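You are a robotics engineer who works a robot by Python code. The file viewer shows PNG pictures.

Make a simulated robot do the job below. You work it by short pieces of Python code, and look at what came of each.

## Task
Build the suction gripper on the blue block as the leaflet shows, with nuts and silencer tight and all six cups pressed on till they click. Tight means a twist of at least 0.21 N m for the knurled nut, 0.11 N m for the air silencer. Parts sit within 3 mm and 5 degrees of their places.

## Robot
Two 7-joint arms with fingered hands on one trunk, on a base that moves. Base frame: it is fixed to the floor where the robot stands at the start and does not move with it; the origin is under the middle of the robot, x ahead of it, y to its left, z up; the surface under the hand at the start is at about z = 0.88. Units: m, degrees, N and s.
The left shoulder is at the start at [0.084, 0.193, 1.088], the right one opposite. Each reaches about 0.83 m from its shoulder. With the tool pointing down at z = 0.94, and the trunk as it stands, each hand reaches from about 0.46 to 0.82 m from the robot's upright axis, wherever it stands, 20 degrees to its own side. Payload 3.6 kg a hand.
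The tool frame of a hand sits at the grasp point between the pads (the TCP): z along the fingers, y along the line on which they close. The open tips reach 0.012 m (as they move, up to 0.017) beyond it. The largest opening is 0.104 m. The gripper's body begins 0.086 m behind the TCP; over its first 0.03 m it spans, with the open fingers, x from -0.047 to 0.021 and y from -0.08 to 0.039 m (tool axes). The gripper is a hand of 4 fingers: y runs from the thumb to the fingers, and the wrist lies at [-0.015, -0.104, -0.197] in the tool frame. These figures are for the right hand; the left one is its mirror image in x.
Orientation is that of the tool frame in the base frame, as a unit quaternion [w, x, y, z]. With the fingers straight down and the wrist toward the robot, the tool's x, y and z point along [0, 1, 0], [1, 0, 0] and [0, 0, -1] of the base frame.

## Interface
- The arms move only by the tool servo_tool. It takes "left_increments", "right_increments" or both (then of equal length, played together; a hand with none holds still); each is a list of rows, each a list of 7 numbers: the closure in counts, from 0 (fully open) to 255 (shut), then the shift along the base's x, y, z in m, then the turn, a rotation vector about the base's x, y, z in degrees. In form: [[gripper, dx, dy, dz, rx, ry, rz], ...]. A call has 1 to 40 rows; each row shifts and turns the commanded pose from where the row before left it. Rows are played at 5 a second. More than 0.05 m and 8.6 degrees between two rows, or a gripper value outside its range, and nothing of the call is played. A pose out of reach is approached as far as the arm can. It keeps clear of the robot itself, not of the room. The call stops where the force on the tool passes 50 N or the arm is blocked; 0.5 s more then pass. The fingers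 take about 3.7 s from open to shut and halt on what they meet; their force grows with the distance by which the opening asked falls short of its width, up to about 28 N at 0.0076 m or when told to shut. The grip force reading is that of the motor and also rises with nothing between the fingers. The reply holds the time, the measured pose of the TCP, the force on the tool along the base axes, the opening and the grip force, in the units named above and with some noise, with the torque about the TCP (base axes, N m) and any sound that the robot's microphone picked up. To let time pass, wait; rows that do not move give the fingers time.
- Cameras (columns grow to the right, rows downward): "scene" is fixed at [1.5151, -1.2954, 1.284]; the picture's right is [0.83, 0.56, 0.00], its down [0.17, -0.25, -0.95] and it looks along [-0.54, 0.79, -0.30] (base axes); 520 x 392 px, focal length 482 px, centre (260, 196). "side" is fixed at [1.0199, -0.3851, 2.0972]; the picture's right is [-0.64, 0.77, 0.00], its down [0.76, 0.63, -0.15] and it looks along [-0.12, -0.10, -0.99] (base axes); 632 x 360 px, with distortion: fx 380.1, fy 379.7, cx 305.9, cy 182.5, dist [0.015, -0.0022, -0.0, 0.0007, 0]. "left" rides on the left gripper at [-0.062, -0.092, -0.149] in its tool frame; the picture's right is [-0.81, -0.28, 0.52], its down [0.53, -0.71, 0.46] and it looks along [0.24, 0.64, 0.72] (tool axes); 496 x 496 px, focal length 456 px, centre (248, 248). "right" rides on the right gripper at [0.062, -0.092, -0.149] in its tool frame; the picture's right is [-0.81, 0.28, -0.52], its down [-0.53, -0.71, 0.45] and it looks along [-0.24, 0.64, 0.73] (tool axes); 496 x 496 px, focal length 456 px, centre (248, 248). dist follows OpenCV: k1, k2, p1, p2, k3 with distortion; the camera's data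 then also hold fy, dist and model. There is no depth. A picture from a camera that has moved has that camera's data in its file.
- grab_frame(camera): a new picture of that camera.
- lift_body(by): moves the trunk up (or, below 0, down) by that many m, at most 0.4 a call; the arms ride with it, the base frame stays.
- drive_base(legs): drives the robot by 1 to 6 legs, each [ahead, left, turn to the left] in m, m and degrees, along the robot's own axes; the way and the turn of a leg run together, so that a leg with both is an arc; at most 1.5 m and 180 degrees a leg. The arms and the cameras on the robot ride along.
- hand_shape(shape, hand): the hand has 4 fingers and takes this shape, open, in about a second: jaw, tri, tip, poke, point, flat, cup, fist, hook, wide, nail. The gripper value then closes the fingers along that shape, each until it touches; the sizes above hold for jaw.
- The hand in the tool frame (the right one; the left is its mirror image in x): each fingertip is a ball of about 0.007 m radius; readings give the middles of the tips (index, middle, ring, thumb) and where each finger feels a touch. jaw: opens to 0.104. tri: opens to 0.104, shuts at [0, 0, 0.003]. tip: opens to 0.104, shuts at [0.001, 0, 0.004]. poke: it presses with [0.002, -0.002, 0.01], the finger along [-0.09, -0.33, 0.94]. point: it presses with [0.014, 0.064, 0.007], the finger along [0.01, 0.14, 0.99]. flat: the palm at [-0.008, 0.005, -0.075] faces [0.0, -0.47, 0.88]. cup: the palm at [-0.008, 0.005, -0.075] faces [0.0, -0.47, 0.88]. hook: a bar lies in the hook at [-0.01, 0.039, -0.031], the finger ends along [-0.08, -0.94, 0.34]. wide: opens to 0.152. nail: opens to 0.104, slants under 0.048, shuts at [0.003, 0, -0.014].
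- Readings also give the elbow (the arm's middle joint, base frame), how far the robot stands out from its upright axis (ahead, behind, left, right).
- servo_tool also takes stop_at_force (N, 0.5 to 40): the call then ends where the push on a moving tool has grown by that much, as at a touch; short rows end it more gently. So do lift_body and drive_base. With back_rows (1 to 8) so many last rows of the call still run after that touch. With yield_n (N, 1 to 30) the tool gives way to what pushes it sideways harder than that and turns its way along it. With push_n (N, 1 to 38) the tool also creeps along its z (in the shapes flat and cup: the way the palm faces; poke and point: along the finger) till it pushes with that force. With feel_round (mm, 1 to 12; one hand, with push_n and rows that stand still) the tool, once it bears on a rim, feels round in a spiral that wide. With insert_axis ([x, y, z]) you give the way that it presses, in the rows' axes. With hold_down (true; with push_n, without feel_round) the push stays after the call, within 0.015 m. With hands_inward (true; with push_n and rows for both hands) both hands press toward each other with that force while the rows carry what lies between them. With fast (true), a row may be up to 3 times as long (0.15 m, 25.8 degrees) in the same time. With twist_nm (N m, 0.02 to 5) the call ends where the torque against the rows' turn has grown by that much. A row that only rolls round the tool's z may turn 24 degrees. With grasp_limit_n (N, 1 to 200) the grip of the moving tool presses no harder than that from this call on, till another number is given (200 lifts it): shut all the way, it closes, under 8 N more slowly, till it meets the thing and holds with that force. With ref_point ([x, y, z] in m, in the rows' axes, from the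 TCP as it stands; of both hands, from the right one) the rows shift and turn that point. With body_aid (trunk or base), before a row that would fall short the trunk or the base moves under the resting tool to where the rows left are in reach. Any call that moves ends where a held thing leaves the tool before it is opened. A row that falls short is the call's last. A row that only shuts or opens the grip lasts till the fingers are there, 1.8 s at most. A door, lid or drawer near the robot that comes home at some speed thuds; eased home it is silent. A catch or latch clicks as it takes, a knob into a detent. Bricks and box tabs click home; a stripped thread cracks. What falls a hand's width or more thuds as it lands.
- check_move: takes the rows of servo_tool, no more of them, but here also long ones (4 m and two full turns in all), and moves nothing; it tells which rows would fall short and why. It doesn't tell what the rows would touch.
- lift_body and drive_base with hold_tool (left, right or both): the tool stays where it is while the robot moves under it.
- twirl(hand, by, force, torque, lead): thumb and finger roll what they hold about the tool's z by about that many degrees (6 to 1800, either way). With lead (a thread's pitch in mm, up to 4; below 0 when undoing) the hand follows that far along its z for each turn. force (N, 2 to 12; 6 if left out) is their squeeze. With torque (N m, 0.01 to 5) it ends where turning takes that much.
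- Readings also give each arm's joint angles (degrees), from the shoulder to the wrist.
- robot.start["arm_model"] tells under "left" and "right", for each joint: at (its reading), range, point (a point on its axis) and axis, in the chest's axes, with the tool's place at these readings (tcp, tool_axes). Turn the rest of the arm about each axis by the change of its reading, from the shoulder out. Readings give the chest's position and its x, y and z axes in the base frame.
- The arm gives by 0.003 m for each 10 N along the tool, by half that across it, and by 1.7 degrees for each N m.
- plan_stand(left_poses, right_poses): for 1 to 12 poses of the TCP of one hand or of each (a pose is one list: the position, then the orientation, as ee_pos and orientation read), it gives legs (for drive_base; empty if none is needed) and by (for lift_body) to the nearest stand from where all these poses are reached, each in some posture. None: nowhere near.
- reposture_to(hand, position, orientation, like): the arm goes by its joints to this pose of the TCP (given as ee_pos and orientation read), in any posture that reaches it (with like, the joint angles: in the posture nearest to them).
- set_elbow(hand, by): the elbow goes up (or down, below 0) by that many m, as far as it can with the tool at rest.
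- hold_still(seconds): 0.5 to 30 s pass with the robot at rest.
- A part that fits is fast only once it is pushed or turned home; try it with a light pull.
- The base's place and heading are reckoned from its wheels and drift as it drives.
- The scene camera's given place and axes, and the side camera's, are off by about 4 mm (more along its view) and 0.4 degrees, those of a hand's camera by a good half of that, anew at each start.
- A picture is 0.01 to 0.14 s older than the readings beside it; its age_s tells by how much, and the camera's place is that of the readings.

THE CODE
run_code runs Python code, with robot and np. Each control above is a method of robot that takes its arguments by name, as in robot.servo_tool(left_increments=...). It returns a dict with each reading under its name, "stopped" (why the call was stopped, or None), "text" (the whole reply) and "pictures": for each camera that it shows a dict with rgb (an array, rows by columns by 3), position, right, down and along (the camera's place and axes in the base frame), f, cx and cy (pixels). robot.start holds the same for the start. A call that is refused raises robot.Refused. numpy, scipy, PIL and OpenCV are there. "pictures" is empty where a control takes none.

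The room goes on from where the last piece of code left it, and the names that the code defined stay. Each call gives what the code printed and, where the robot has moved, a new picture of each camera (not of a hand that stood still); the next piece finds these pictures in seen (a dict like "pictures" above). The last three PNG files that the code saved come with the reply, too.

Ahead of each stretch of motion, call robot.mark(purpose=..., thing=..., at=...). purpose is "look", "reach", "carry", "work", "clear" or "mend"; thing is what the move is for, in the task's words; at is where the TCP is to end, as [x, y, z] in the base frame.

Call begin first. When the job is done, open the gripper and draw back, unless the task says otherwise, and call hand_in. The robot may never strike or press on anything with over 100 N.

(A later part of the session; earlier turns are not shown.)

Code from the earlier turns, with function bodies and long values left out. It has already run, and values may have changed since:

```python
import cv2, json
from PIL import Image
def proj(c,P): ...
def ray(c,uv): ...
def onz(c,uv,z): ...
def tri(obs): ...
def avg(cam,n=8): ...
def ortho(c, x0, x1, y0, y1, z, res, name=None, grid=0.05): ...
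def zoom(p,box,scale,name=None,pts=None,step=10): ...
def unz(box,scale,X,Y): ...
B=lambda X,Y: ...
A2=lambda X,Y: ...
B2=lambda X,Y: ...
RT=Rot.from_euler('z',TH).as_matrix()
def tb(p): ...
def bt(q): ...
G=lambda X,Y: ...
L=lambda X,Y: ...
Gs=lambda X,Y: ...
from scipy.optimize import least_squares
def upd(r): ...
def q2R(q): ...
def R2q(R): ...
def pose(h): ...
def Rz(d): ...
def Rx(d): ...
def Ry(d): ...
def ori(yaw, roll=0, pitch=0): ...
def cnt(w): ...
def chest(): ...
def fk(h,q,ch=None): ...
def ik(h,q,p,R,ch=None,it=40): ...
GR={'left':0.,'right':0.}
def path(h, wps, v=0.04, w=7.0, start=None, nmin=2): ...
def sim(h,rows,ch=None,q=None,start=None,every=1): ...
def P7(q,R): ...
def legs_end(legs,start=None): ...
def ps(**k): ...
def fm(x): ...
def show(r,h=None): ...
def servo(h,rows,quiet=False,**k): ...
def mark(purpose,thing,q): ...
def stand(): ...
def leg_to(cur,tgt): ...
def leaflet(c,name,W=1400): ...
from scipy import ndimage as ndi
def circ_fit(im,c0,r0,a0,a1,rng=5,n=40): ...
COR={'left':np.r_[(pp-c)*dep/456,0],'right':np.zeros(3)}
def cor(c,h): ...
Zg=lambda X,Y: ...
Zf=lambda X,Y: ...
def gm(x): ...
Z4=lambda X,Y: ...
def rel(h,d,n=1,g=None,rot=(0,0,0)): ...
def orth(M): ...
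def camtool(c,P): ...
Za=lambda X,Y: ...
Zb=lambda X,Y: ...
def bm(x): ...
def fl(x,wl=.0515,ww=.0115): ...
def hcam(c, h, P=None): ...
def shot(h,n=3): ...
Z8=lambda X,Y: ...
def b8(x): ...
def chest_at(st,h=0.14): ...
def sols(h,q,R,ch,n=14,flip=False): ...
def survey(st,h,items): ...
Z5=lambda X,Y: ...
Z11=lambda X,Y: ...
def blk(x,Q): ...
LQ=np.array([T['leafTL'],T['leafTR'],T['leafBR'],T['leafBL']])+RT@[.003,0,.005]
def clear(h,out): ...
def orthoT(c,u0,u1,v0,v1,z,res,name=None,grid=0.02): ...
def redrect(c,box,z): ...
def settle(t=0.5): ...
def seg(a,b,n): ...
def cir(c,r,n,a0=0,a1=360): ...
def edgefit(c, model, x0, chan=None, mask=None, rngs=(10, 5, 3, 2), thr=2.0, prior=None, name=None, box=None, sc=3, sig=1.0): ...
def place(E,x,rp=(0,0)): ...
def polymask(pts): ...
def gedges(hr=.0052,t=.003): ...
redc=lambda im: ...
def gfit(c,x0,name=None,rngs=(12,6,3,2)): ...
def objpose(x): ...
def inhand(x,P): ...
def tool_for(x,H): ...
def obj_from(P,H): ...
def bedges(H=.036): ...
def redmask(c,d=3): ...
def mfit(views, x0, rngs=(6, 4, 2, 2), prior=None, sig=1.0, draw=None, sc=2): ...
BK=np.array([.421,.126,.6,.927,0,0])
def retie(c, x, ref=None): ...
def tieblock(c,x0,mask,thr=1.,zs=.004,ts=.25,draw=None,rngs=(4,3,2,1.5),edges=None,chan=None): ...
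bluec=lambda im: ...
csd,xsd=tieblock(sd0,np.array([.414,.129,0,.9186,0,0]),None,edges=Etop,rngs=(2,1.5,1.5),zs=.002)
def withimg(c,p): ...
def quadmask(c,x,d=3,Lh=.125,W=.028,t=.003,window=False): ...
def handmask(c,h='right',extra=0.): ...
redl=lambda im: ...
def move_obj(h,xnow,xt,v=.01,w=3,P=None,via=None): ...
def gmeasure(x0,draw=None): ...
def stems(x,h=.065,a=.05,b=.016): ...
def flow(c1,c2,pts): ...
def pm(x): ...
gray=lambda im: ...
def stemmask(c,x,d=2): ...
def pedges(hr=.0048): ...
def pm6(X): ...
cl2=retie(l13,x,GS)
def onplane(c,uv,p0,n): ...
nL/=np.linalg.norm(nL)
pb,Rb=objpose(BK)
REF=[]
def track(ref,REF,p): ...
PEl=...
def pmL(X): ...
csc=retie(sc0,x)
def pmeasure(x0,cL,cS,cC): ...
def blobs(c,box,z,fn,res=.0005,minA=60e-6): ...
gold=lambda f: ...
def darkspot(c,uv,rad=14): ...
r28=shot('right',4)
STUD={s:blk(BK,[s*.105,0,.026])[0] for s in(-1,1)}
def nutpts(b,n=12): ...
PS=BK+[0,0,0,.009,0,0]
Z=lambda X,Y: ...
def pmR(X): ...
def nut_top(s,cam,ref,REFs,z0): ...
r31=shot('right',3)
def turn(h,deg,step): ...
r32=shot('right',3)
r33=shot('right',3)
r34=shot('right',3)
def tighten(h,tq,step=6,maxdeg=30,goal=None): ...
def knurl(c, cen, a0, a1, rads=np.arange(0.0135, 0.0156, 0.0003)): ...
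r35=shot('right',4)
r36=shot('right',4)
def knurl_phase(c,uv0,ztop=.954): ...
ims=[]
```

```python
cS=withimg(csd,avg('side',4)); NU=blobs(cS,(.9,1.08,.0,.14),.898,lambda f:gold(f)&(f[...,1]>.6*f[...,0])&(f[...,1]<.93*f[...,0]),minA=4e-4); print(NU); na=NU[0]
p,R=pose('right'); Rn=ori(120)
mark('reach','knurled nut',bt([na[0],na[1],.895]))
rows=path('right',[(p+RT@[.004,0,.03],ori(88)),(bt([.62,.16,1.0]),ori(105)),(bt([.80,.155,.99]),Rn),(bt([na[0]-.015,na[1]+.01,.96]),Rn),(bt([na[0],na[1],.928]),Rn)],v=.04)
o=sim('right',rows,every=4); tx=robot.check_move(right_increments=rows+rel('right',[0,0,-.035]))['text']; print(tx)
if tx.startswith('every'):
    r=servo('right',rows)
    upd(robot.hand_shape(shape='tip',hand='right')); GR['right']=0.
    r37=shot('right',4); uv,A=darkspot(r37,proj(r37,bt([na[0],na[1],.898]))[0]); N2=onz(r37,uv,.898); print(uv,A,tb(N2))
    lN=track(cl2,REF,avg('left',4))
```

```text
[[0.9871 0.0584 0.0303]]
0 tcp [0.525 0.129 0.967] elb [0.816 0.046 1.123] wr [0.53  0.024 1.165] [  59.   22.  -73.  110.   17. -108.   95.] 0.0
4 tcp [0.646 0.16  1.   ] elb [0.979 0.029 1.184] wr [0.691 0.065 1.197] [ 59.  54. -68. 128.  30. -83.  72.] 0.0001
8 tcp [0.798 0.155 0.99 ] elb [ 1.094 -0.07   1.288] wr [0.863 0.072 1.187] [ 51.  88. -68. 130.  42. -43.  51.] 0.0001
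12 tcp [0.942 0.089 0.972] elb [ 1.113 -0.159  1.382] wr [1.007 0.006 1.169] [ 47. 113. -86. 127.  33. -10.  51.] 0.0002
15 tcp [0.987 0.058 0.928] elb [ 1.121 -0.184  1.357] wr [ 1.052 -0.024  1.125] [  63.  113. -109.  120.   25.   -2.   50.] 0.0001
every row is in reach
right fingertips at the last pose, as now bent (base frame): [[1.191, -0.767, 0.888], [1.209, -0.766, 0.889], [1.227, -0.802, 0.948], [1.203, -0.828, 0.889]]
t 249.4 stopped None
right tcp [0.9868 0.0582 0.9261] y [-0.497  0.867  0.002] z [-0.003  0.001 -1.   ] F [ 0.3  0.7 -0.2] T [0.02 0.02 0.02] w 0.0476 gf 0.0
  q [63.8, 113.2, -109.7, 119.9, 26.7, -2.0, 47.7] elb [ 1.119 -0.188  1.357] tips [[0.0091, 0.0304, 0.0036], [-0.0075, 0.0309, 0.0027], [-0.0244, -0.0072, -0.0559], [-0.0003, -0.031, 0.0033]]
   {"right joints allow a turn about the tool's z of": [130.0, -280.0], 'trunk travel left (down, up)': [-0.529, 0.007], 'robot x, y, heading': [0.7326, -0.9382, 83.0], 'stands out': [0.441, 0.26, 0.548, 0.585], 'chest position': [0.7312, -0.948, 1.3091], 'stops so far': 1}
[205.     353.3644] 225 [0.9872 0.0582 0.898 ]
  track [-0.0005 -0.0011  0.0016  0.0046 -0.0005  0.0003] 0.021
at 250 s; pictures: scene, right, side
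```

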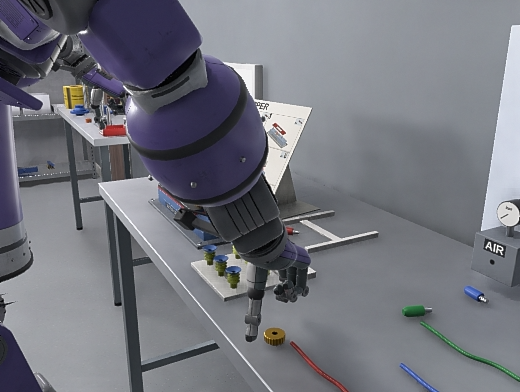

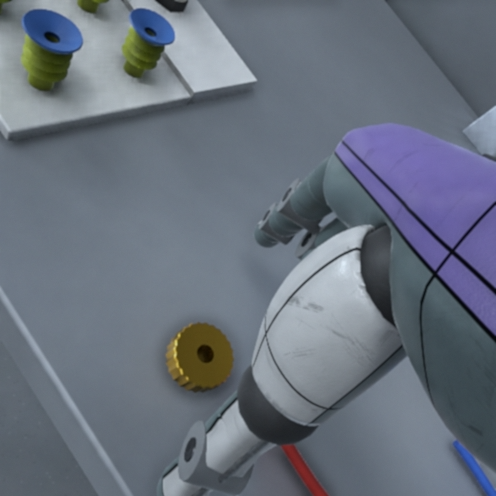

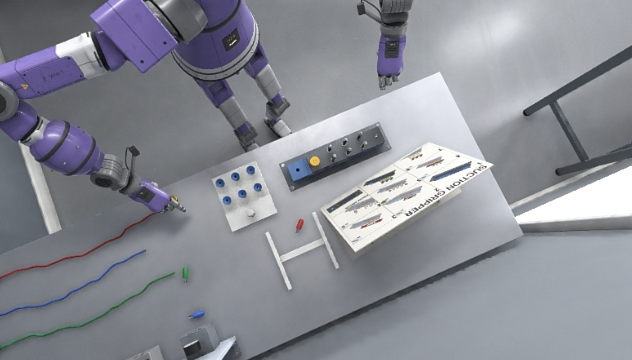

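```python
COR['right']=np.array([.0029,.0014,-.0028])
for c,uv,z in[(r28,(235.9,326.7),.898),(r34,(237,328),.954)]:
    cc=hcam(c,'right',c['P']); print(c['P'][1].T@(onz(cc,uv,z)-c['P'][0]))
r37=hcam(r37,'right',r37['P']); N2=onz(r37,(205,353.4),.8975); print(tb(N2))
TIP=np.array([.0003,0,.0033]); pg=np.r_[N2[:2],.8922]-Rn@TIP
r=servo('right',path('right',[(pg+[0,0,.018],Rn,cnt(.055)),(pg,Rn,cnt(.044))],v=.012))
r38=shot('right',4); uv,A=darkspot(r38,proj(r38,N2)[0]); N2=onz(r38,uv,.8975); p,R=pose('right'); off=R.T@(N2-p); print(uv,A,off)
if np.abs(off[:2]).max()<.005 and not r['stopped']:
    d=(R@[off[0]-.0004,off[1],0])@RT
    r=servo('right',rel('right',d,1,g=cnt(.038))+rel('right',[0,0,0],2,g=255),grasp_limit_n=8)
    r39=shot('right',3); print(darkspot(r39,uv))
```

```text
[ 0.0029 -0.0019 -0.0057]
[ 0.0017 -0.0011 -0.004 ]
[0.9873 0.0581 0.8975]
t 253.0 stopped None
right tcp [0.9888 0.058  0.8958] y [-0.504  0.863  0.   ] z [ 0.  0. -1.] F [-0.  -0.6  0.2] T [ 0.02  0.01 -0.01] w 0.0442 gf 0.0
  q [75.8, 110.3, -122.4, 115.7, 24.2, -2.2, 46.7] elb [ 1.122 -0.183  1.323] tips [[-0.0002, 0.0266, 0.0044], [-0.0091, -0.0043, -0.0477], [-0.0246, -0.0068, -0.0553], [-0.0003, -0.0317, 0.0026]]
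   {"right joints allow a turn about the tool's z of": [40.0, -270.0], 'trunk travel left (down, up)': [-0.529, 0.007], 'robot x, y, heading': [0.7326, -0.9382, 83.0], 'stands out': [0.441, 0.26, 0.548, 0.588], 'chest position': [0.7311, -0.9479, 1.3091], 'stops so far': 1}
[237.1128 328.6316] 266 [ 0.0006  0.0002 -0.0017]
t 255.1 stopped None
right tcp [0.989  0.0577 0.8957] y [-0.503  0.865  0.   ] z [ 0.  0. -1.] F [0.  0.1 0.9] T [-0.   -0.04  0.03] w 0.0261 gf 7.7
  q [75.8, 110.4, -122.4, 115.7, 24.2, -2.2, 46.7] elb [ 1.122 -0.183  1.323] tips [[0.0005, 0.0186, 0.0046], [-0.0096, -0.0036, -0.0542], [-0.0251, -0.0073, -0.0615], [-0.0003, -0.0204, 0.0023]]
   {'left_mean force': [-0.15, -0.18, -0.32], 'right_mean force': [0.11, -0.23, -0.02], 'right_touch': [[0.0001, 0.0141, 0.0043], None, None, [-0.0013, -0.0149, 0.0027]], "right joints allow a turn about the tool's z of": [40.0, -270.0], 'trunk travel left (down, up)': [-0.529, 0.007], 'robot x, y, heading': [0.7326, -0.9382, 83.0], 'stands out': [0.441, 0.26, 0.548, 0.588], 'chest position': [0.7312, -0.9479, 1.3091], 'stops so far': 1}
(array([236.0187, 334.427 ]), 267)
at 255 s; pictures: scene, right, side
```

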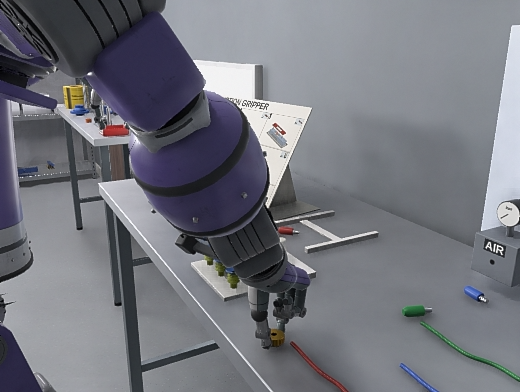

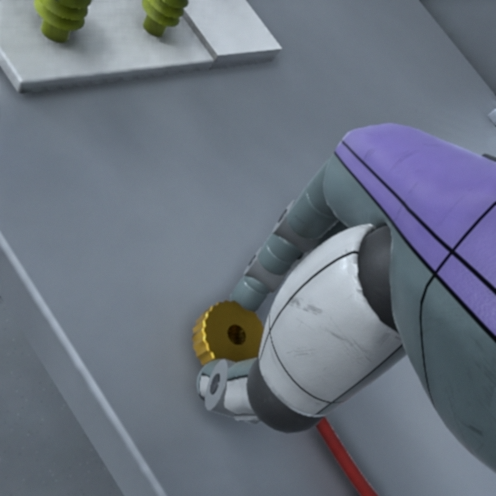

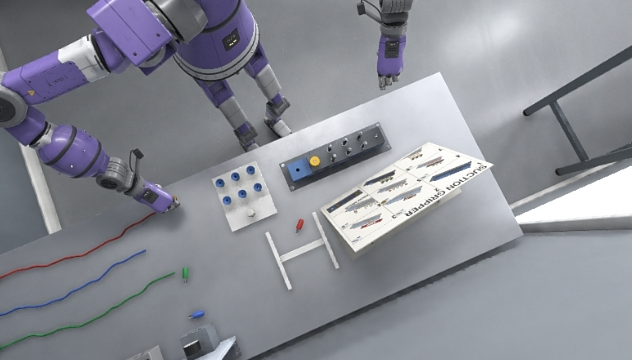

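```python
def vcam(h,P): return hcam(dict(f=455.9,cx=248,cy=248),h,P)
tgt=blk(BK,[[-.105,0,.026],[-.05,.016,.11],[.05,.016,.11],[.05,-.016,.11],[.163,0,0],[.163,0,.05]])
for pos,yaw,ro,pi in [([.12,.03,1.08],20,8,0),([.13,.01,1.09],15,8,0),([.13,-.01,1.10],22,8,10),([.14,-.01,1.10],18,8,10),([.14,-.01,1.10],18,8,-10)]:
    print(pos,yaw,pi,proj(vcam('left',(bt(pos),ori(yaw,ro,pi))),tgt).round().astype(int).tolist())
NH=np.array([-.0003,-.0004,.0147]); Rn=ori(122)
AXL=bt([.5262-.21,.1292-.0022,0]); pt=AXL+[0,0,.953+.004]-Rn@NH; p,R=pose('right')
rows=path('right',[(p+RT@[-.003,.003,.035],R),(bt([.82,.16,1.0]),Rn),(bt([.60,.15,1.035]),Rn),(bt([.40,.13,1.035]),Rn),(pt+RT@[.002,0,.04],Rn),(pt,Rn)],v=.038)
o=sim('right',rows,every=4); print(clear('right',o)); print(robot.check_move(right_increments=rows+rel('right',[0,0,-.02])+turn('right',-36,6))['text'])
```

```text
[0.12, 0.03, 1.08] 20 0 [[251, 185], [175, 96], [182, 24], [206, 4], [260, 22], [234, -8]]
[0.13, 0.01, 1.09] 15 0 [[229, 222], [151, 142], [154, 73], [176, 54], [229, 65], [202, 38]]
[0.13, -0.01, 1.1] 22 10 [[208, 174], [129, 87], [131, 0], [155, -18], [214, -16], [185, -47]]
[0.14, -0.01, 1.1] 18 10 [[199, 197], [115, 115], [114, 30], [137, 11], [194, 10], [165, -19]]
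[0.14, -0.01, 1.1] 18 -10 [[254, 272], [187, 192], [198, 129], [219, 113], [273, 124], [249, 99]]
0 tcp [0.988 0.058 0.911] elb [ 1.123 -0.184  1.34 ] wr [ 1.054 -0.024  1.108] [  69.  111. -115.  118.   26.   -2.   47.] 0.0001
4 tcp [0.906 0.125 0.979] elb [ 1.107 -0.124  1.371] wr [0.973 0.043 1.177] [ 37. 108. -69. 126.  42. -16.  47.] 0.0001
8 tcp [0.762 0.159 1.014] elb [ 1.083 -0.055  1.26 ] wr [0.83  0.078 1.211] [ 40.  82. -49. 132.  47. -53.  46.] 0.0
12 tcp [0.613 0.151 1.035] elb [0.958 0.028 1.158] wr [0.681 0.07  1.232] [ 54.  48. -53. 128.  37. -85.  52.] 0.0
16 tcp [0.465 0.136 1.035] elb [0.807 0.058 1.137] wr [0.533 0.055 1.232] [ 62.  20. -62. 111.  28. -93.  56.] 0.0
20 tcp [0.318 0.127 1.013] elb [0.67  0.03  1.156] wr [0.386 0.047 1.211] [ 68.  -5. -68.  78.  22. -84.  57.] 0.0
22 tcp [0.316 0.127 0.972] elb [0.671 0.02  1.141] wr [0.384 0.047 1.169] [ 65.  -5. -70.  74.  19. -79.  58.] 0.0
(np.float64(0.103), 22, 'knuck')
right hand would fall short: row 29, 30 (row 29: the arm would meet the other arm; short by 0.0 m and 6.0 degrees; the last pose is in reach with the trunk moved by -0.05 m; with body_aid the robot looks for a place from which the rows are in reach)
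right fingertips at the last pose, as now bent (base frame): [[0.643, -0.415, 0.949], [0.638, -0.439, 1.007], [0.651, -0.45, 1.015], [0.622, -0.449, 0.951]]
at 255 s; pictures: scene, side
```

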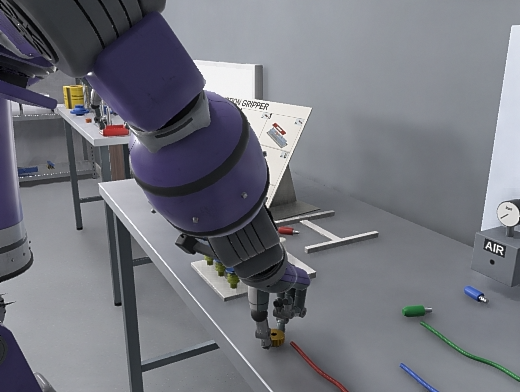

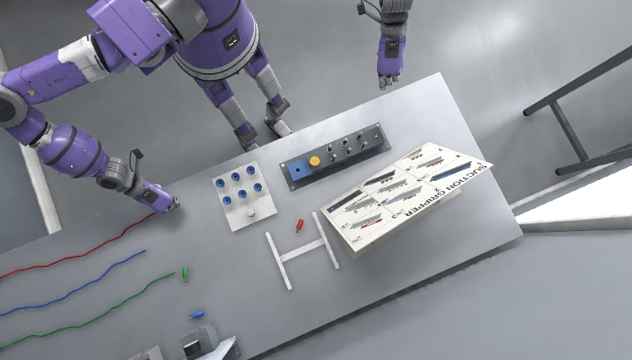

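```python
PLk=(bt([.15,-.01,1.09]),ori(32,4,-10)); print(proj(vcam('left',PLk),tgt).round().astype(int).tolist())
rl=path('left',[PLk],v=.012,w=3.2); rl+=rel('left',[0,0,0],len(rows)-len(rl)); sim('left',rl,every=30)
tx=robot.check_move(left_increments=rl+rel('left',[0,0,0],7),right_increments=rows+rel('right',[0,0,-.02])+turn('right',-36,6))['text']; print(tx)
if tx.startswith('every'):
    mark('carry','knurled nut',pt)
    r=show(robot.servo_tool(left_increments=rl,right_increments=rows))
    r40=shot('right',4); l14=shot('left',5); cC=withimg(csc,avg('scene',6)); print(darkspot(r40,(236,334)))
    zoom(l14,(240,40,440,320),4.5,'a.png',pts=list(proj(l14,place(PEl,PS)[::4,:3]))+list(proj(l14,stems(PS,.0668))),step=20)
```

```text
[[274, 240], [221, 144], [247, 75], [272, 62], [332, 78], [311, 47]]
0 tcp [0.264 0.007 1.094] elb [ 0.16  -0.356  1.186] wr [ 0.225 -0.094  1.29 ] [ 31.  64. -12. 125.  74. -74.  -9.] 0.0
22 tcp [ 0.15 -0.01  1.09] elb [ 0.159 -0.328  1.188] wr [ 0.032 -0.08   1.267] [ 40.  61. -10.  82. 106. -93. -72.] 0.0
every row is in reach
left fingertips at the last pose, as now bent (base frame): [[0.454, -0.476, 1.092], [0.412, -0.475, 1.137], [0.405, -0.459, 1.146], [0.394, -0.481, 1.082]]
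right fingertips at the last pose, as now bent (base frame): [[0.643, -0.415, 0.949], [0.638, -0.439, 1.007], [0.651, -0.45, 1.015], [0.622, -0.449, 0.951]]
t 260.1 stopped None
left tcp [ 0.1518 -0.01    1.0911] y [0.843 0.509 0.172] z [ 0.11   0.149 -0.983] F [0.9 0.7 0. ] T [-0.04 -0.02 -0.01] w 0.047 gf 0.0
  q [39.8, 60.7, -9.6, 82.1, 105.9, -93.3, -72.6] elb [ 0.161 -0.326  1.189] tips [[0.0003, 0.0302, 0.0045], [0.0079, -0.0032, -0.0474], [0.0253, -0.0067, -0.0559], [-0.001, -0.0313, 0.0027]]
right tcp [0.317  0.128  0.9721] y [-0.53   0.848  0.004] z [ 0.003  0.006 -1.   ] F [-1.2 -0.3 -1.5] T [0.04 0.01 0.  ] w 0.0255 gf 8.6
  q [74.6, -3.3, -84.3, 73.5, 30.7, -74.2, 68.4] elb [0.674 0.046 1.183] tips [[0.0005, 0.0186, 0.0046], [-0.0089, -0.0022, -0.0592], [-0.0248, -0.0043, -0.0654], [0.001, -0.0209, 0.0028]]
   {'right_touch': [[0.0005, 0.0139, 0.0044], None, None, [0.0001, -0.0146, 0.003]], "left joints allow a turn about the tool's z of": [110.0, -220.0], "right joints allow a turn about the tool's z of": [40.0, -90.0], 'trunk travel left (down, up)': [-0.529, 0.007], 'robot x, y, heading': [0.7327, -0.9382, 83.0], 'stands out': [0.535, 0.26, 0.58, 0.26], 'chest position': [0.731, -0.9487, 1.3102], 'stops so far': 1}
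(array([234.4806, 334.2898]), 283)
at 260 s; pictures: scene, right, left, side, a.png
```

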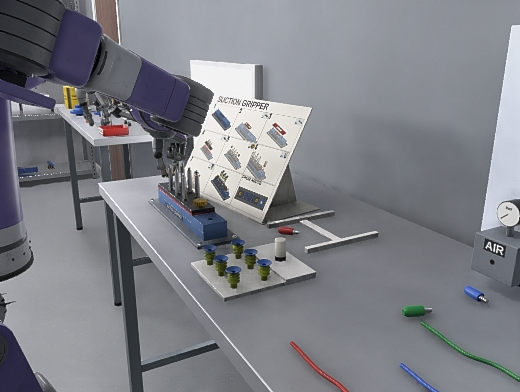

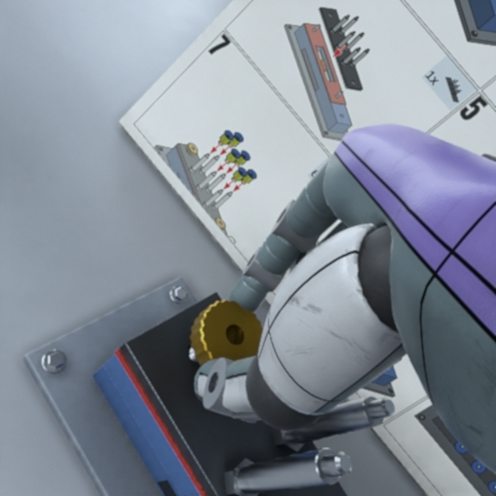

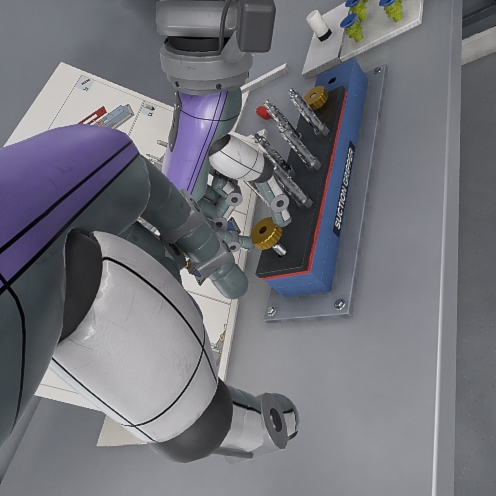

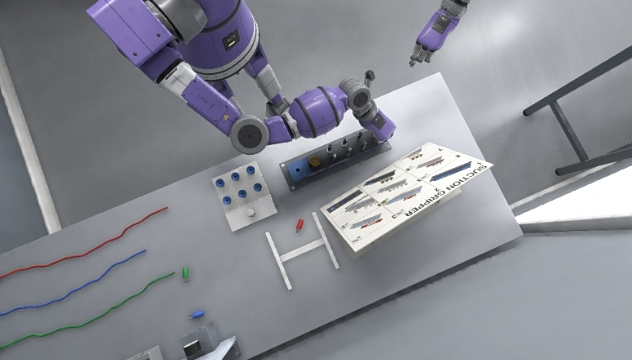

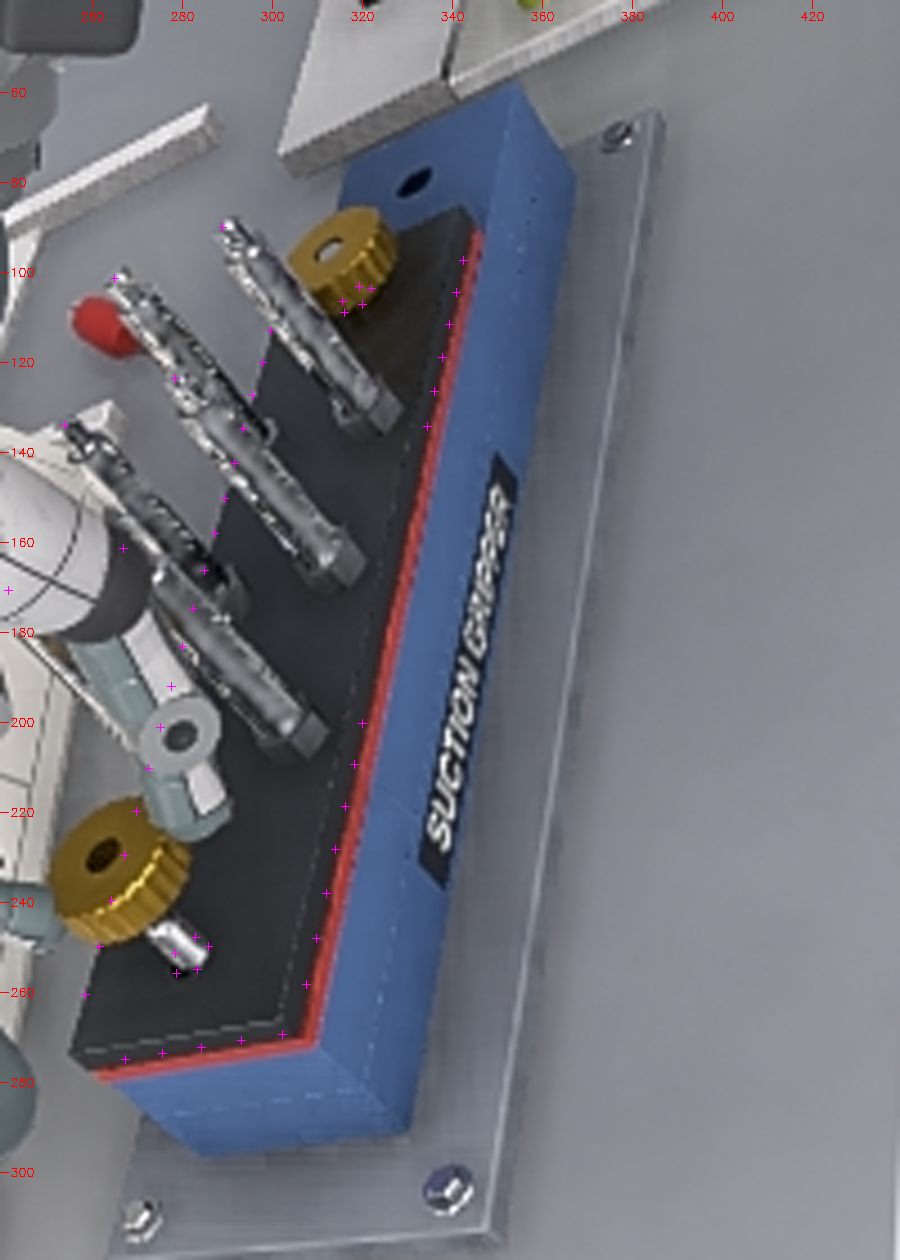

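```python
Z=lambda X,Y:unz((240,40),4.5,X,Y)
def ptfit(c,Q,uv,x0=BK,ts=.3):
    def res(x): po,Ro=objpose(x); return np.r_[(proj(c,np.array(Q)@Ro.T+po)-np.array(uv)).ravel(),x[4:]/ts*.5,(x[3]-x0[3])/.004*.5,(x[2]-x0[2])/.6*.5]
    f=least_squares(res,x0); print('  fit',f.x-x0,np.abs(f.fun).max().round(2)); return retie(c,f.x,x0)
cl3=ptfit(l14,[[.105,0,.026],[.163,0,0],[.189,-.028,0],[.189,-.028,-.036],[-.125,-.028,-.036],[-.125,.028,-.036],[-.125,-.028,0],[-.125,.028,0]],[Z(328,250),Z(414,182),Z(518,85),Z(578,177),Z(409,1131),Z(197,1158),Z(319,1047),Z(103,1086)])
g=cv2.cvtColor(cl3['rgb'],cv2.COLOR_RGB2GRAY); REF3=[]
for poly,p0,n in [([(346,140),(358,144),(342,238),(330,232)],pb+Rb@[0,-.028,0],Rb[:,1]),([(330,294),(350,294),(350,314),(330,314)],pb-[0,0,.032],Rb[:,2]),([(263,303),(280,303),(280,320),(263,320)],pb-[0,0,.032],Rb[:,2]),([(369,62),(384,62),(384,77),(369,77)],pb-[0,0,.032],Rb[:,2]),([(70,70),(140,100),(135,125),(70,122)],LQ[0],nL)]:
    for uv in cv2.goodFeaturesToTrack(g,14,.05,5,mask=polymask(poly).astype(np.uint8))[:,0]: REF3.append((uv,onplane(cl3,uv,p0,n)))
ul,A=darkspot(cl3,Z(102,855),7)
p,R=pose('right'); zt=p[2]+.002
print('L',tb(onz(cl3,ul,zt))-tb(STUD[-1]))
a=zoom(r40,(80,270,360,496),3.5,pts=proj(r40,np.vstack([blk(BK,[[-.125,-.028,0],[-.125,-.028,-.036]]),blk(PS,[[-.125,.028,0],[-.125,-.028,0]]),stems(PS,.0665)[:2]])),step=20)
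b=zoom(cC,(155,160,185,200),16,pts=proj(cC,[onz(cl3,ul,zt),STUD[-1]])); Image.fromarray(np.hstack([a,np.vstack([b,np.zeros((a.shape[0]-b.shape[0],b.shape[1],3),np.uint8)])])).save('b.png')
```

```text
fit [-0.0044 -0.0034  0.0384  0.0018 -0.1242  0.0835] 0.97
L [ 0.0019 -0.0017  0.0211]
at 260 s; pictures: b.png
```

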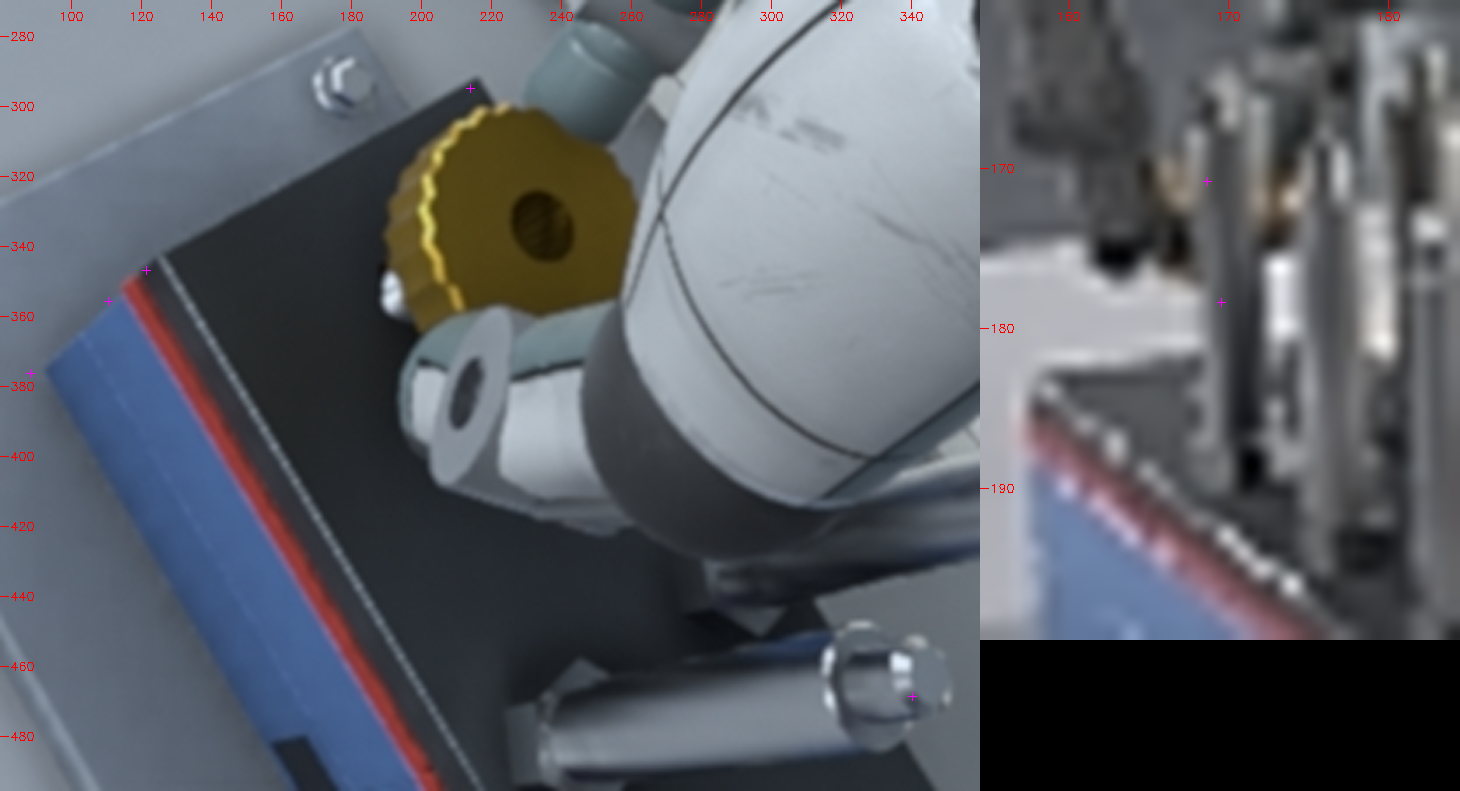

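```python
Z=lambda X,Y:unz((80,270),3.5,X,Y); dP=Rb.T@(objpose(PS)[0]-pb)
toB=lambda P:(np.atleast_2d(P)-pb)@Rb
cR=ptfit(r40,np.vstack([[[-.125,-.028,0],[-.125,-.028,-.036]],toB(blk(PS,[[-.125,.028,0],[-.125,-.028,0]])),toB(stems(PS,.0665)[0])]),[Z(121,291),Z(45,370),Z(478,75),Z(161,257),Z(922,676)])
q,e=tri([(cl3,ul),(cR,(234.5,334.3))]); dN=tb(q)-tb(STUD[-1]); print(dN,e)
for z in(.019,.021,.023): print(z,tb(onz(cR,(234.5,334.3),.953+z))-tb(STUD[-1]),tb(onz(cl3,ul,.953+z))-tb(STUD[-1]))
```

```text
fit [-0.0004  0.0029  0.3526  0.0007  0.3239 -0.234 ] 1.54
[ 0.0022 -0.0016  0.0207] [0.00023301726436538383, 0.00023301726436538377]
0.019 [ 0.0022 -0.0006  0.019 ] [0.0038 0.0006 0.019 ]
0.021 [ 0.0022 -0.0021  0.021 ] [ 0.002  -0.0016  0.021 ]
0.023 [ 0.0022 -0.0035  0.023 ] [ 0.0001 -0.0037  0.023 ]
at 260 s; pictures: none, as the robot has not moved
```

```python
r=servo('right',rel('right',[-.002,.0017,-.002],1)+rel('right',[0,0,-.012],6),stop_at_force=3.5)
if not r['stopped']:
    mark('work','knurled nut',pose('right')[0]-[0,0,.006])
    r=servo('right',rel('right',[0,0,0],6),push_n=3)
zN,c=nut_top(-1,'left',cl3,REF3,.032)
Image.fromarray(np.hstack([zoom(c,(240,205,310,275),8),zoom(avg('right',2),(170,270,310,410),4)])).save('b.png')
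```

```text
t 261.9 stopped None
right tcp [0.3126 0.1286 0.9581] y [-0.53   0.848  0.004] z [ 0.002  0.005 -1.   ] F [ 0.2 -1.3  0.2] T [-0.02 -0.02 -0.01] w 0.0255 gf 7.8
  q [75.9, -3.8, -88.5, 71.0, 32.6, -70.6, 70.6] elb [0.672 0.049 1.19 ] tips [[0.0011, 0.0176, 0.0039], [-0.0089, -0.0022, -0.0592], [-0.0248, -0.0043, -0.0654], [0.001, -0.0209, 0.0028]]
   {'right_touch': [[0.0015, 0.0138, 0.0039], None, None, [-0.0006, -0.0159, 0.0026]], "right joints allow a turn about the tool's z of": [40.0, -90.0], 'trunk travel left (down, up)': [-0.529, 0.007], 'robot x, y, heading': [0.7326, -0.9382, 83.0], 'stands out': [0.538, 0.26, 0.58, 0.26], 'chest position': [0.731, -0.9491, 1.3104], 'stops so far': 1}
t 263.3 stopped None
right tcp [0.3134 0.1285 0.9577] y [-0.53   0.848  0.002] z [ 0.001  0.003 -1.   ] F [ 0.  -1.6  3.1] T [-0.03 -0.07  0.  ] w 0.0254 gf 7.4
  q [75.7, -3.9, -88.5, 70.9, 32.5, -70.5, 70.7] elb [0.671 0.042 1.189] tips [[0.0011, 0.0176, 0.0039], [-0.0089, -0.0022, -0.0592], [-0.0248, -0.0043, -0.0654], [0.001, -0.0209, 0.0028]]
   {'left_mean force': [0.07, -0.1, -0.14], 'right_mean force': [-0.07, -1.03, 2.21], 'right_touch': [[0.0006, 0.0138, 0.0042], None, None, [0.0005, -0.0155, 0.0021]], "right joints allow a turn about the tool's z of": [40.0, -90.0], 'trunk travel left (down, up)': [-0.529, 0.007], 'robot x, y, heading': [0.7327, -0.9382, 83.0], 'stands out': [0.538, 0.26, 0.58, 0.26], 'chest position': [0.7314, -0.9492, 1.3103], 'stops so far': 1}
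  track [ 0.0002 -0.0004 -0.0001 -0.0005  0.0001 -0.0001] 0.041
  nut top over block 0.0325 off axis px 0.4 41
at 263 s; pictures: scene, right, side, b.png
```

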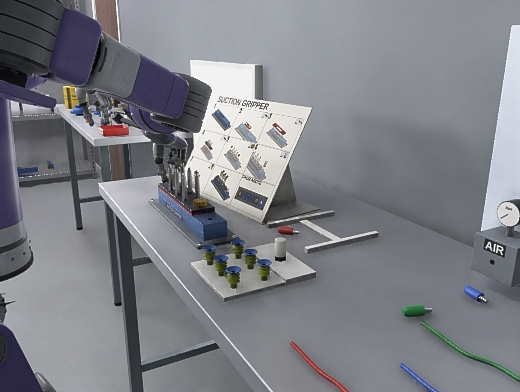

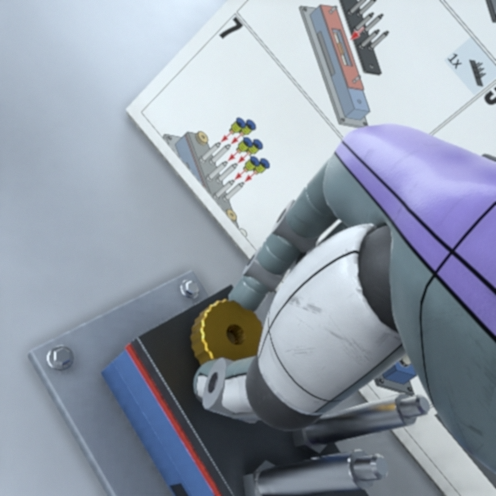

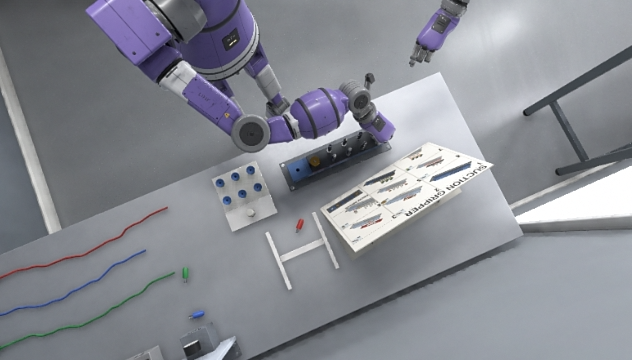

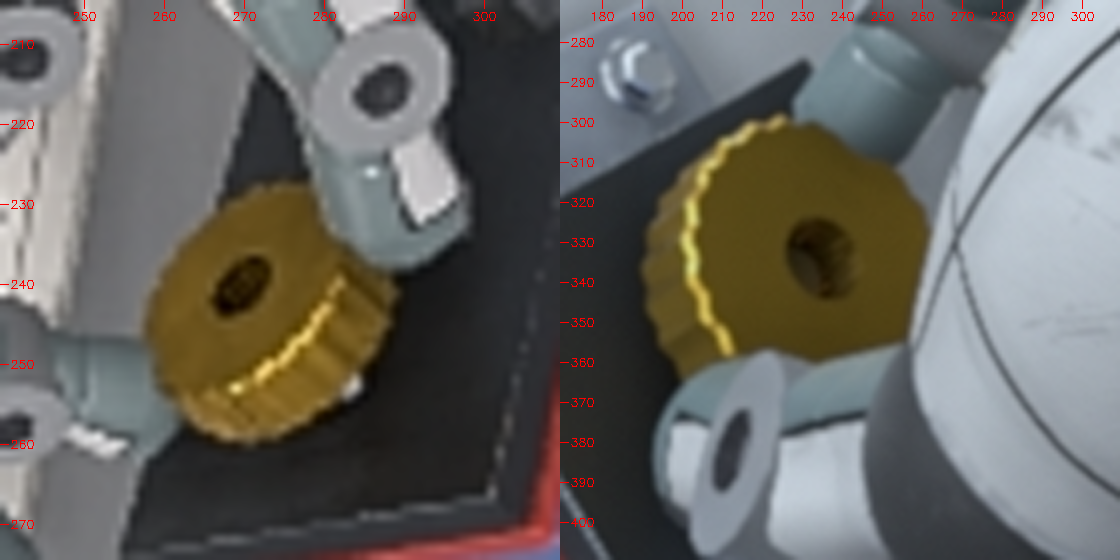

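```python
r=show(robot.twirl(hand='right',by=1100,force=6,lead=1.3),'right')
r41=shot('right',3); c=track(cl3,REF3,avg('left',3))
Image.fromarray(np.hstack([zoom(c,(240,205,310,275),8,pts=proj(c,blk(BK,[[-.105,0,.026]]))),zoom(r41,(170,270,310,410),4)])).save('b.png')
```

```text
t 314.9 stopped None
right tcp [0.3137 0.1282 0.9523] y [-0.528  0.849 -0.002] z [ 0.008  0.002 -1.   ] F [ 0.3 -0.8  0.1] T [ 0.02 -0.01  0.03] w 0.0291 gf 0.1
  q [75.3, -4.3, -88.6, 69.9, 32.5, -70.1, 70.2] elb [0.668 0.041 1.184] tips [[0.0082, 0.0204, 0.0042], [-0.0097, -0.0028, -0.051], [-0.0256, -0.0051, -0.0588], [-0.0082, -0.0233, 0.0029]]
   {'trunk travel left (down, up)': [-0.529, 0.007], 'robot x, y, heading': [0.7326, -0.9382, 83.0], 'stands out': [0.539, 0.26, 0.58, 0.26], 'chest position': [0.7313, -0.9488, 1.3103], 'stops so far': 1, 'fingers rolled': 1100.0, 'strokes': 26}
  track [ 0.0002 -0.0003 -0.0002  0.0002 -0.0002  0.0002] 0.033
at 315 s; pictures: scene, right, side, b.png
```

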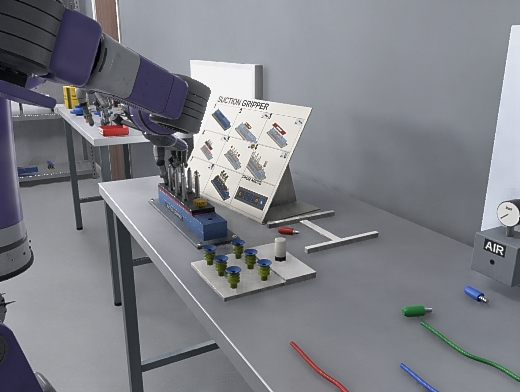

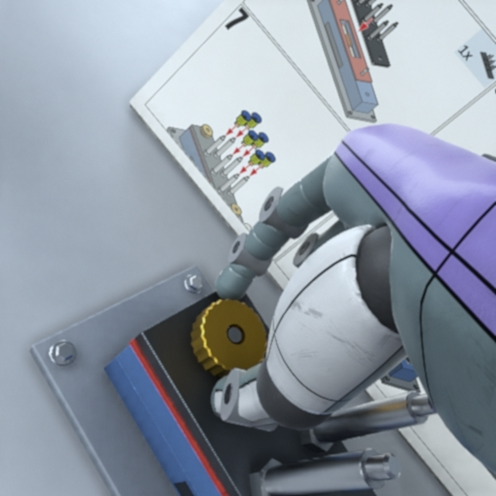

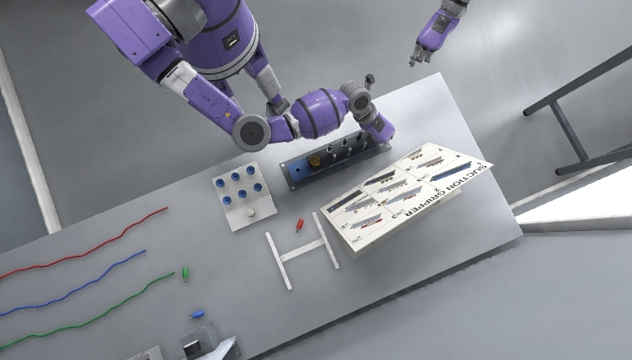

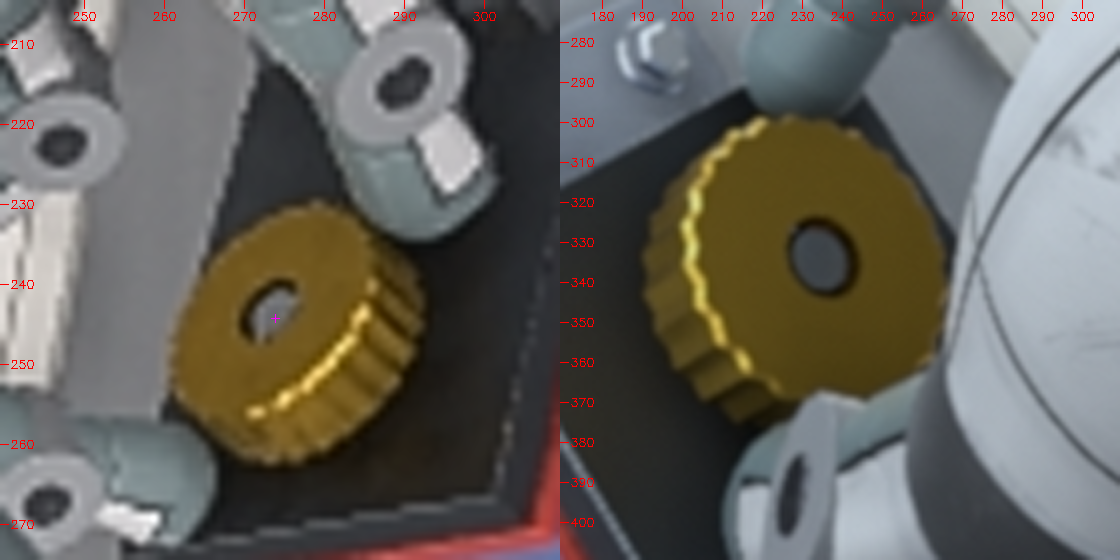

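```python
r=show(robot.twirl(hand='right',by=330,force=6,lead=0.6),'right')
r42=shot('right',3); c=track(cl3,REF3,avg('left',3))
Image.fromarray(np.hstack([zoom(c,(240,205,310,275),8,pts=proj(c,blk(BK,[[-.105,0,.026]]))),zoom(r42,(170,270,310,410),4)])).save('b.png')
```

```text
t 382.0 stopped None
right tcp [0.3217 0.1254 0.9482] y [-0.253  0.967  0.002] z [ 0.017  0.006 -1.   ] F [-0.2 -0.1  0.4] T [0.02 0.01 0.01] w 0.0563 gf 0.0
  q [63.7, -11.0, -73.5, 65.3, 13.3, -84.9, 74.5] elb [0.645 0.001 1.144] tips [[-0.0001, 0.0347, 0.0036], [-0.0076, -0.0029, -0.0471], [-0.0249, -0.0065, -0.0546], [-0.0006, -0.0358, 0.0027]]
   {'left_mean force': [0.26, 0.01, 0.0], 'right_mean force': [0.5, -0.36, 1.42], 'trunk travel left (down, up)': [-0.53, 0.006], 'robot x, y, heading': [0.7326, -0.9382, 83.0], 'stands out': [0.543, 0.26, 0.58, 0.26], 'chest position': [0.7313, -0.9492, 1.3105], 'stops so far': 1, 'fingers rolled': 330.0, 'strokes': 9}
  track [ 0.0002 -0.0003  0.      0.0003 -0.0001  0.0002] 0.02
at 382 s; pictures: scene, right, side, b.png
```

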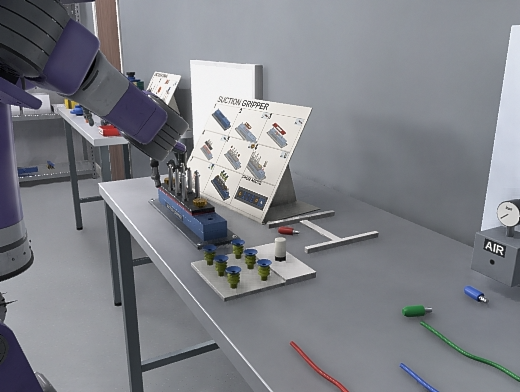

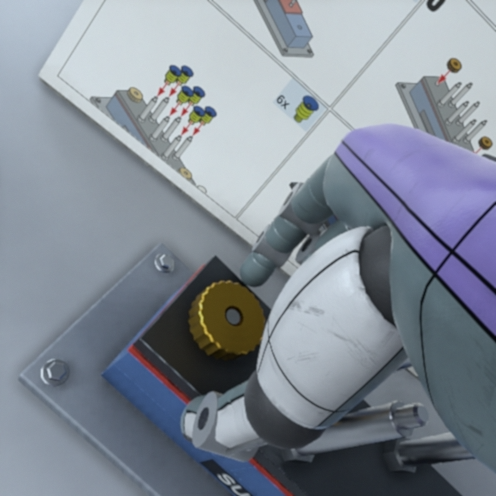

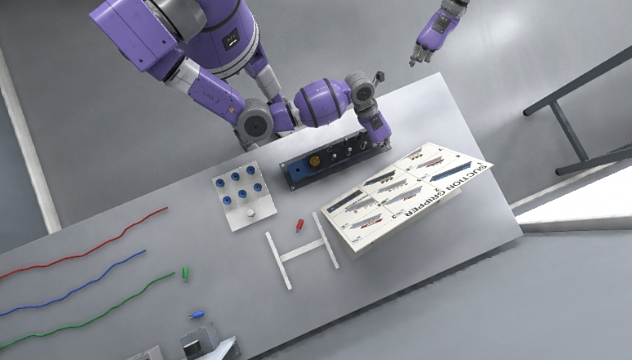

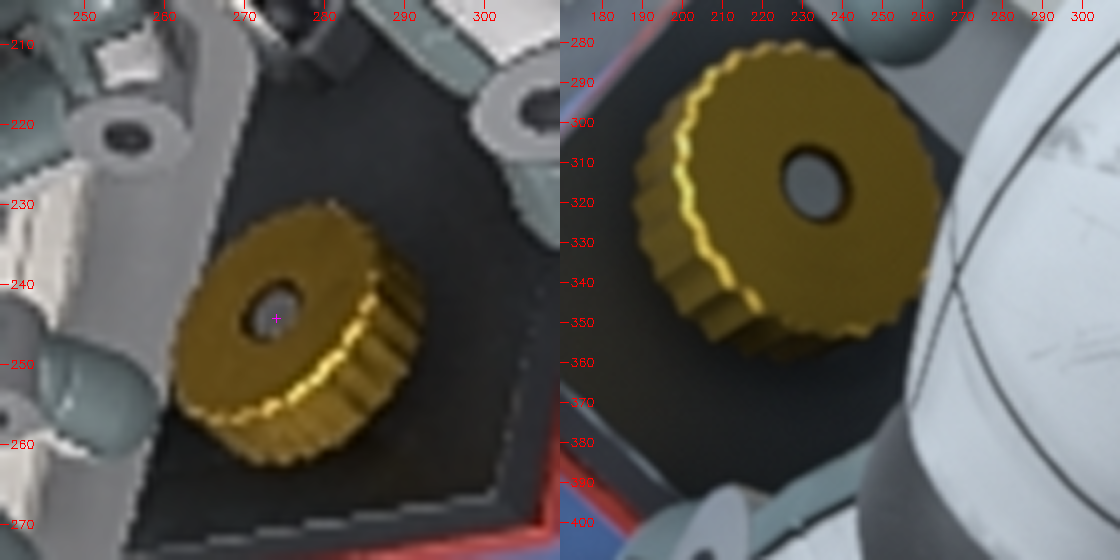

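```python
print(r['text'][-200:])
AXL=bt([.3137,.1283,.9525]); GR['right']=cnt(.056)
mark('work','knurled nut',AXL)
r=servo('right',path('right',[(AXL,ori(125))],w=5,v=.004),quiet=True); print(r['stopped'],r.get('right_touch'))
r=upd(robot.hand_shape(shape='tri',hand='right')); GR['right']=0.; print(r['stopped'],r.get('right_touch'))
c=shot('right',3); f_=c['rgb'].astype(float); Y,X=np.mgrid[:496,:496]; m=((X-235)**2+(Y-332)**2<16**2)&(f_[...,2]>f_[...,0])&(f_[...,2]>45); uv=(X[m].mean(),Y[m].mean()); p,R=pose('right')
off=R.T@(onz(c,uv,p[2]-.0005)-p); print(uv,off)
K0=(c,avg('left',4))
if np.abs(off[:2]).max()<.005:
    r=servo('right',rel('right',(R@[off[0]-.0005,off[1],0])@RT,1,g=cnt(.04))+rel('right',[0,0,0],6,g=255),grasp_limit_n=26)
    KS=[(shot('right',3),avg('left',4))]; tot=0; Tz=r['right_wrist_torque'][2]
    while tot<30 and Tz<.28:
        r=servo('right',turn('right',-6,1.5),quiet=True,twist_nm=max(.05,.36-Tz)); tot+=6; Tz=r['right_wrist_torque'][2]
        KS.append((shot('right',3),avg('left',4))); print(tot,Tz,(np.array(r['right_force'])@RT).round(1),r['right_grasp_force'],r['stopped'],r['right_fingertips'][0],r['right_fingertips'][3])
        if r['stopped']: break
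    Image.fromarray(np.vstack([np.hstack([zoom(b,(255,222,300,267),6,step=100) for a,b in [K0]+KS]),np.hstack([zoom(a,(185,285,275,375),3,step=100) for a,b in [K0]+KS])])).save('k.png')
```

```text
, 0.26, 0.58, 0.26]
chest position: [0.7313, -0.9492, 1.3105]
chest axes: [[0.1231, 0.9814, -0.1471], [-0.9922, 0.1244, 0.0], [0.0183, 0.1459, 0.9891]]
stops so far: 1
fingers rolled: 330.0
strokes: 9
None None
None None
(np.float64(235.83333333333334), np.float64(338.72222222222223)) [-0.0011 -0.0029  0.0005]
t 392.9 stopped None
right tcp [0.3163 0.1279 0.9519] y [-0.575  0.818  0.008] z [-0.004  0.007 -1.   ] F [-0.4 -1.   0.6] T [-0.02 -0.    0.02] w 0.0187 gf 26.4
  q [73.7, -2.7, -86.6, 71.8, 31.0, -69.0, 66.6] elb [0.674 0.047 1.179] tips [[0.0091, 0.0169, 0.0044], [-0.0102, 0.0163, 0.0037], [-0.0252, -0.0047, -0.0647], [-0.0004, -0.0187, 0.0025]]
   {'left_mean force': [0.05, -0.07, 0.04], 'right_mean force': [-0.39, 0.15, 0.18], 'right_touch': [[0.0064, 0.0135, 0.0037], [-0.008, 0.0126, 0.004], None, [-0.0002, -0.014, 0.0032]], "right joints allow a turn about the tool's z of": [50.0, -80.0], 'trunk travel left (down, up)': [-0.53, 0.006], 'robot x, y, heading': [0.7326, -0.9382, 83.0], 'stands out': [0.549, 0.26, 0.58, 0.26], 'chest position': [0.7316, -0.9486, 1.3094], 'stops so far': 1}
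6 0.1 [1.1 0.3 0.5] 26.2 None [0.0091, 0.0169, 0.0044] [-0.0023, -0.0187, 0.0025]
12 0.17 [ 2.5 -0.2 -0.8] 26.1 None [0.0091, 0.0169, 0.0044] [-0.0026, -0.0195, 0.0028]
18 0.21 [ 2.8 -1.6  0.2] 25.8 None [0.0091, 0.0169, 0.0044] [-0.0027, -0.0173, 0.003]
24 0.23 [3.6 0.2 0.7] 25.9 None [0.0101, 0.0169, 0.004] [-0.002, -0.0181, 0.0035]
30 0.33 [ 5.3 -0.8  0.8] 25.8 None [0.0101, 0.0169, 0.004] [-0.0007, -0.0195, 0.0029]
at 399 s; pictures: scene, right, side, k.png
```

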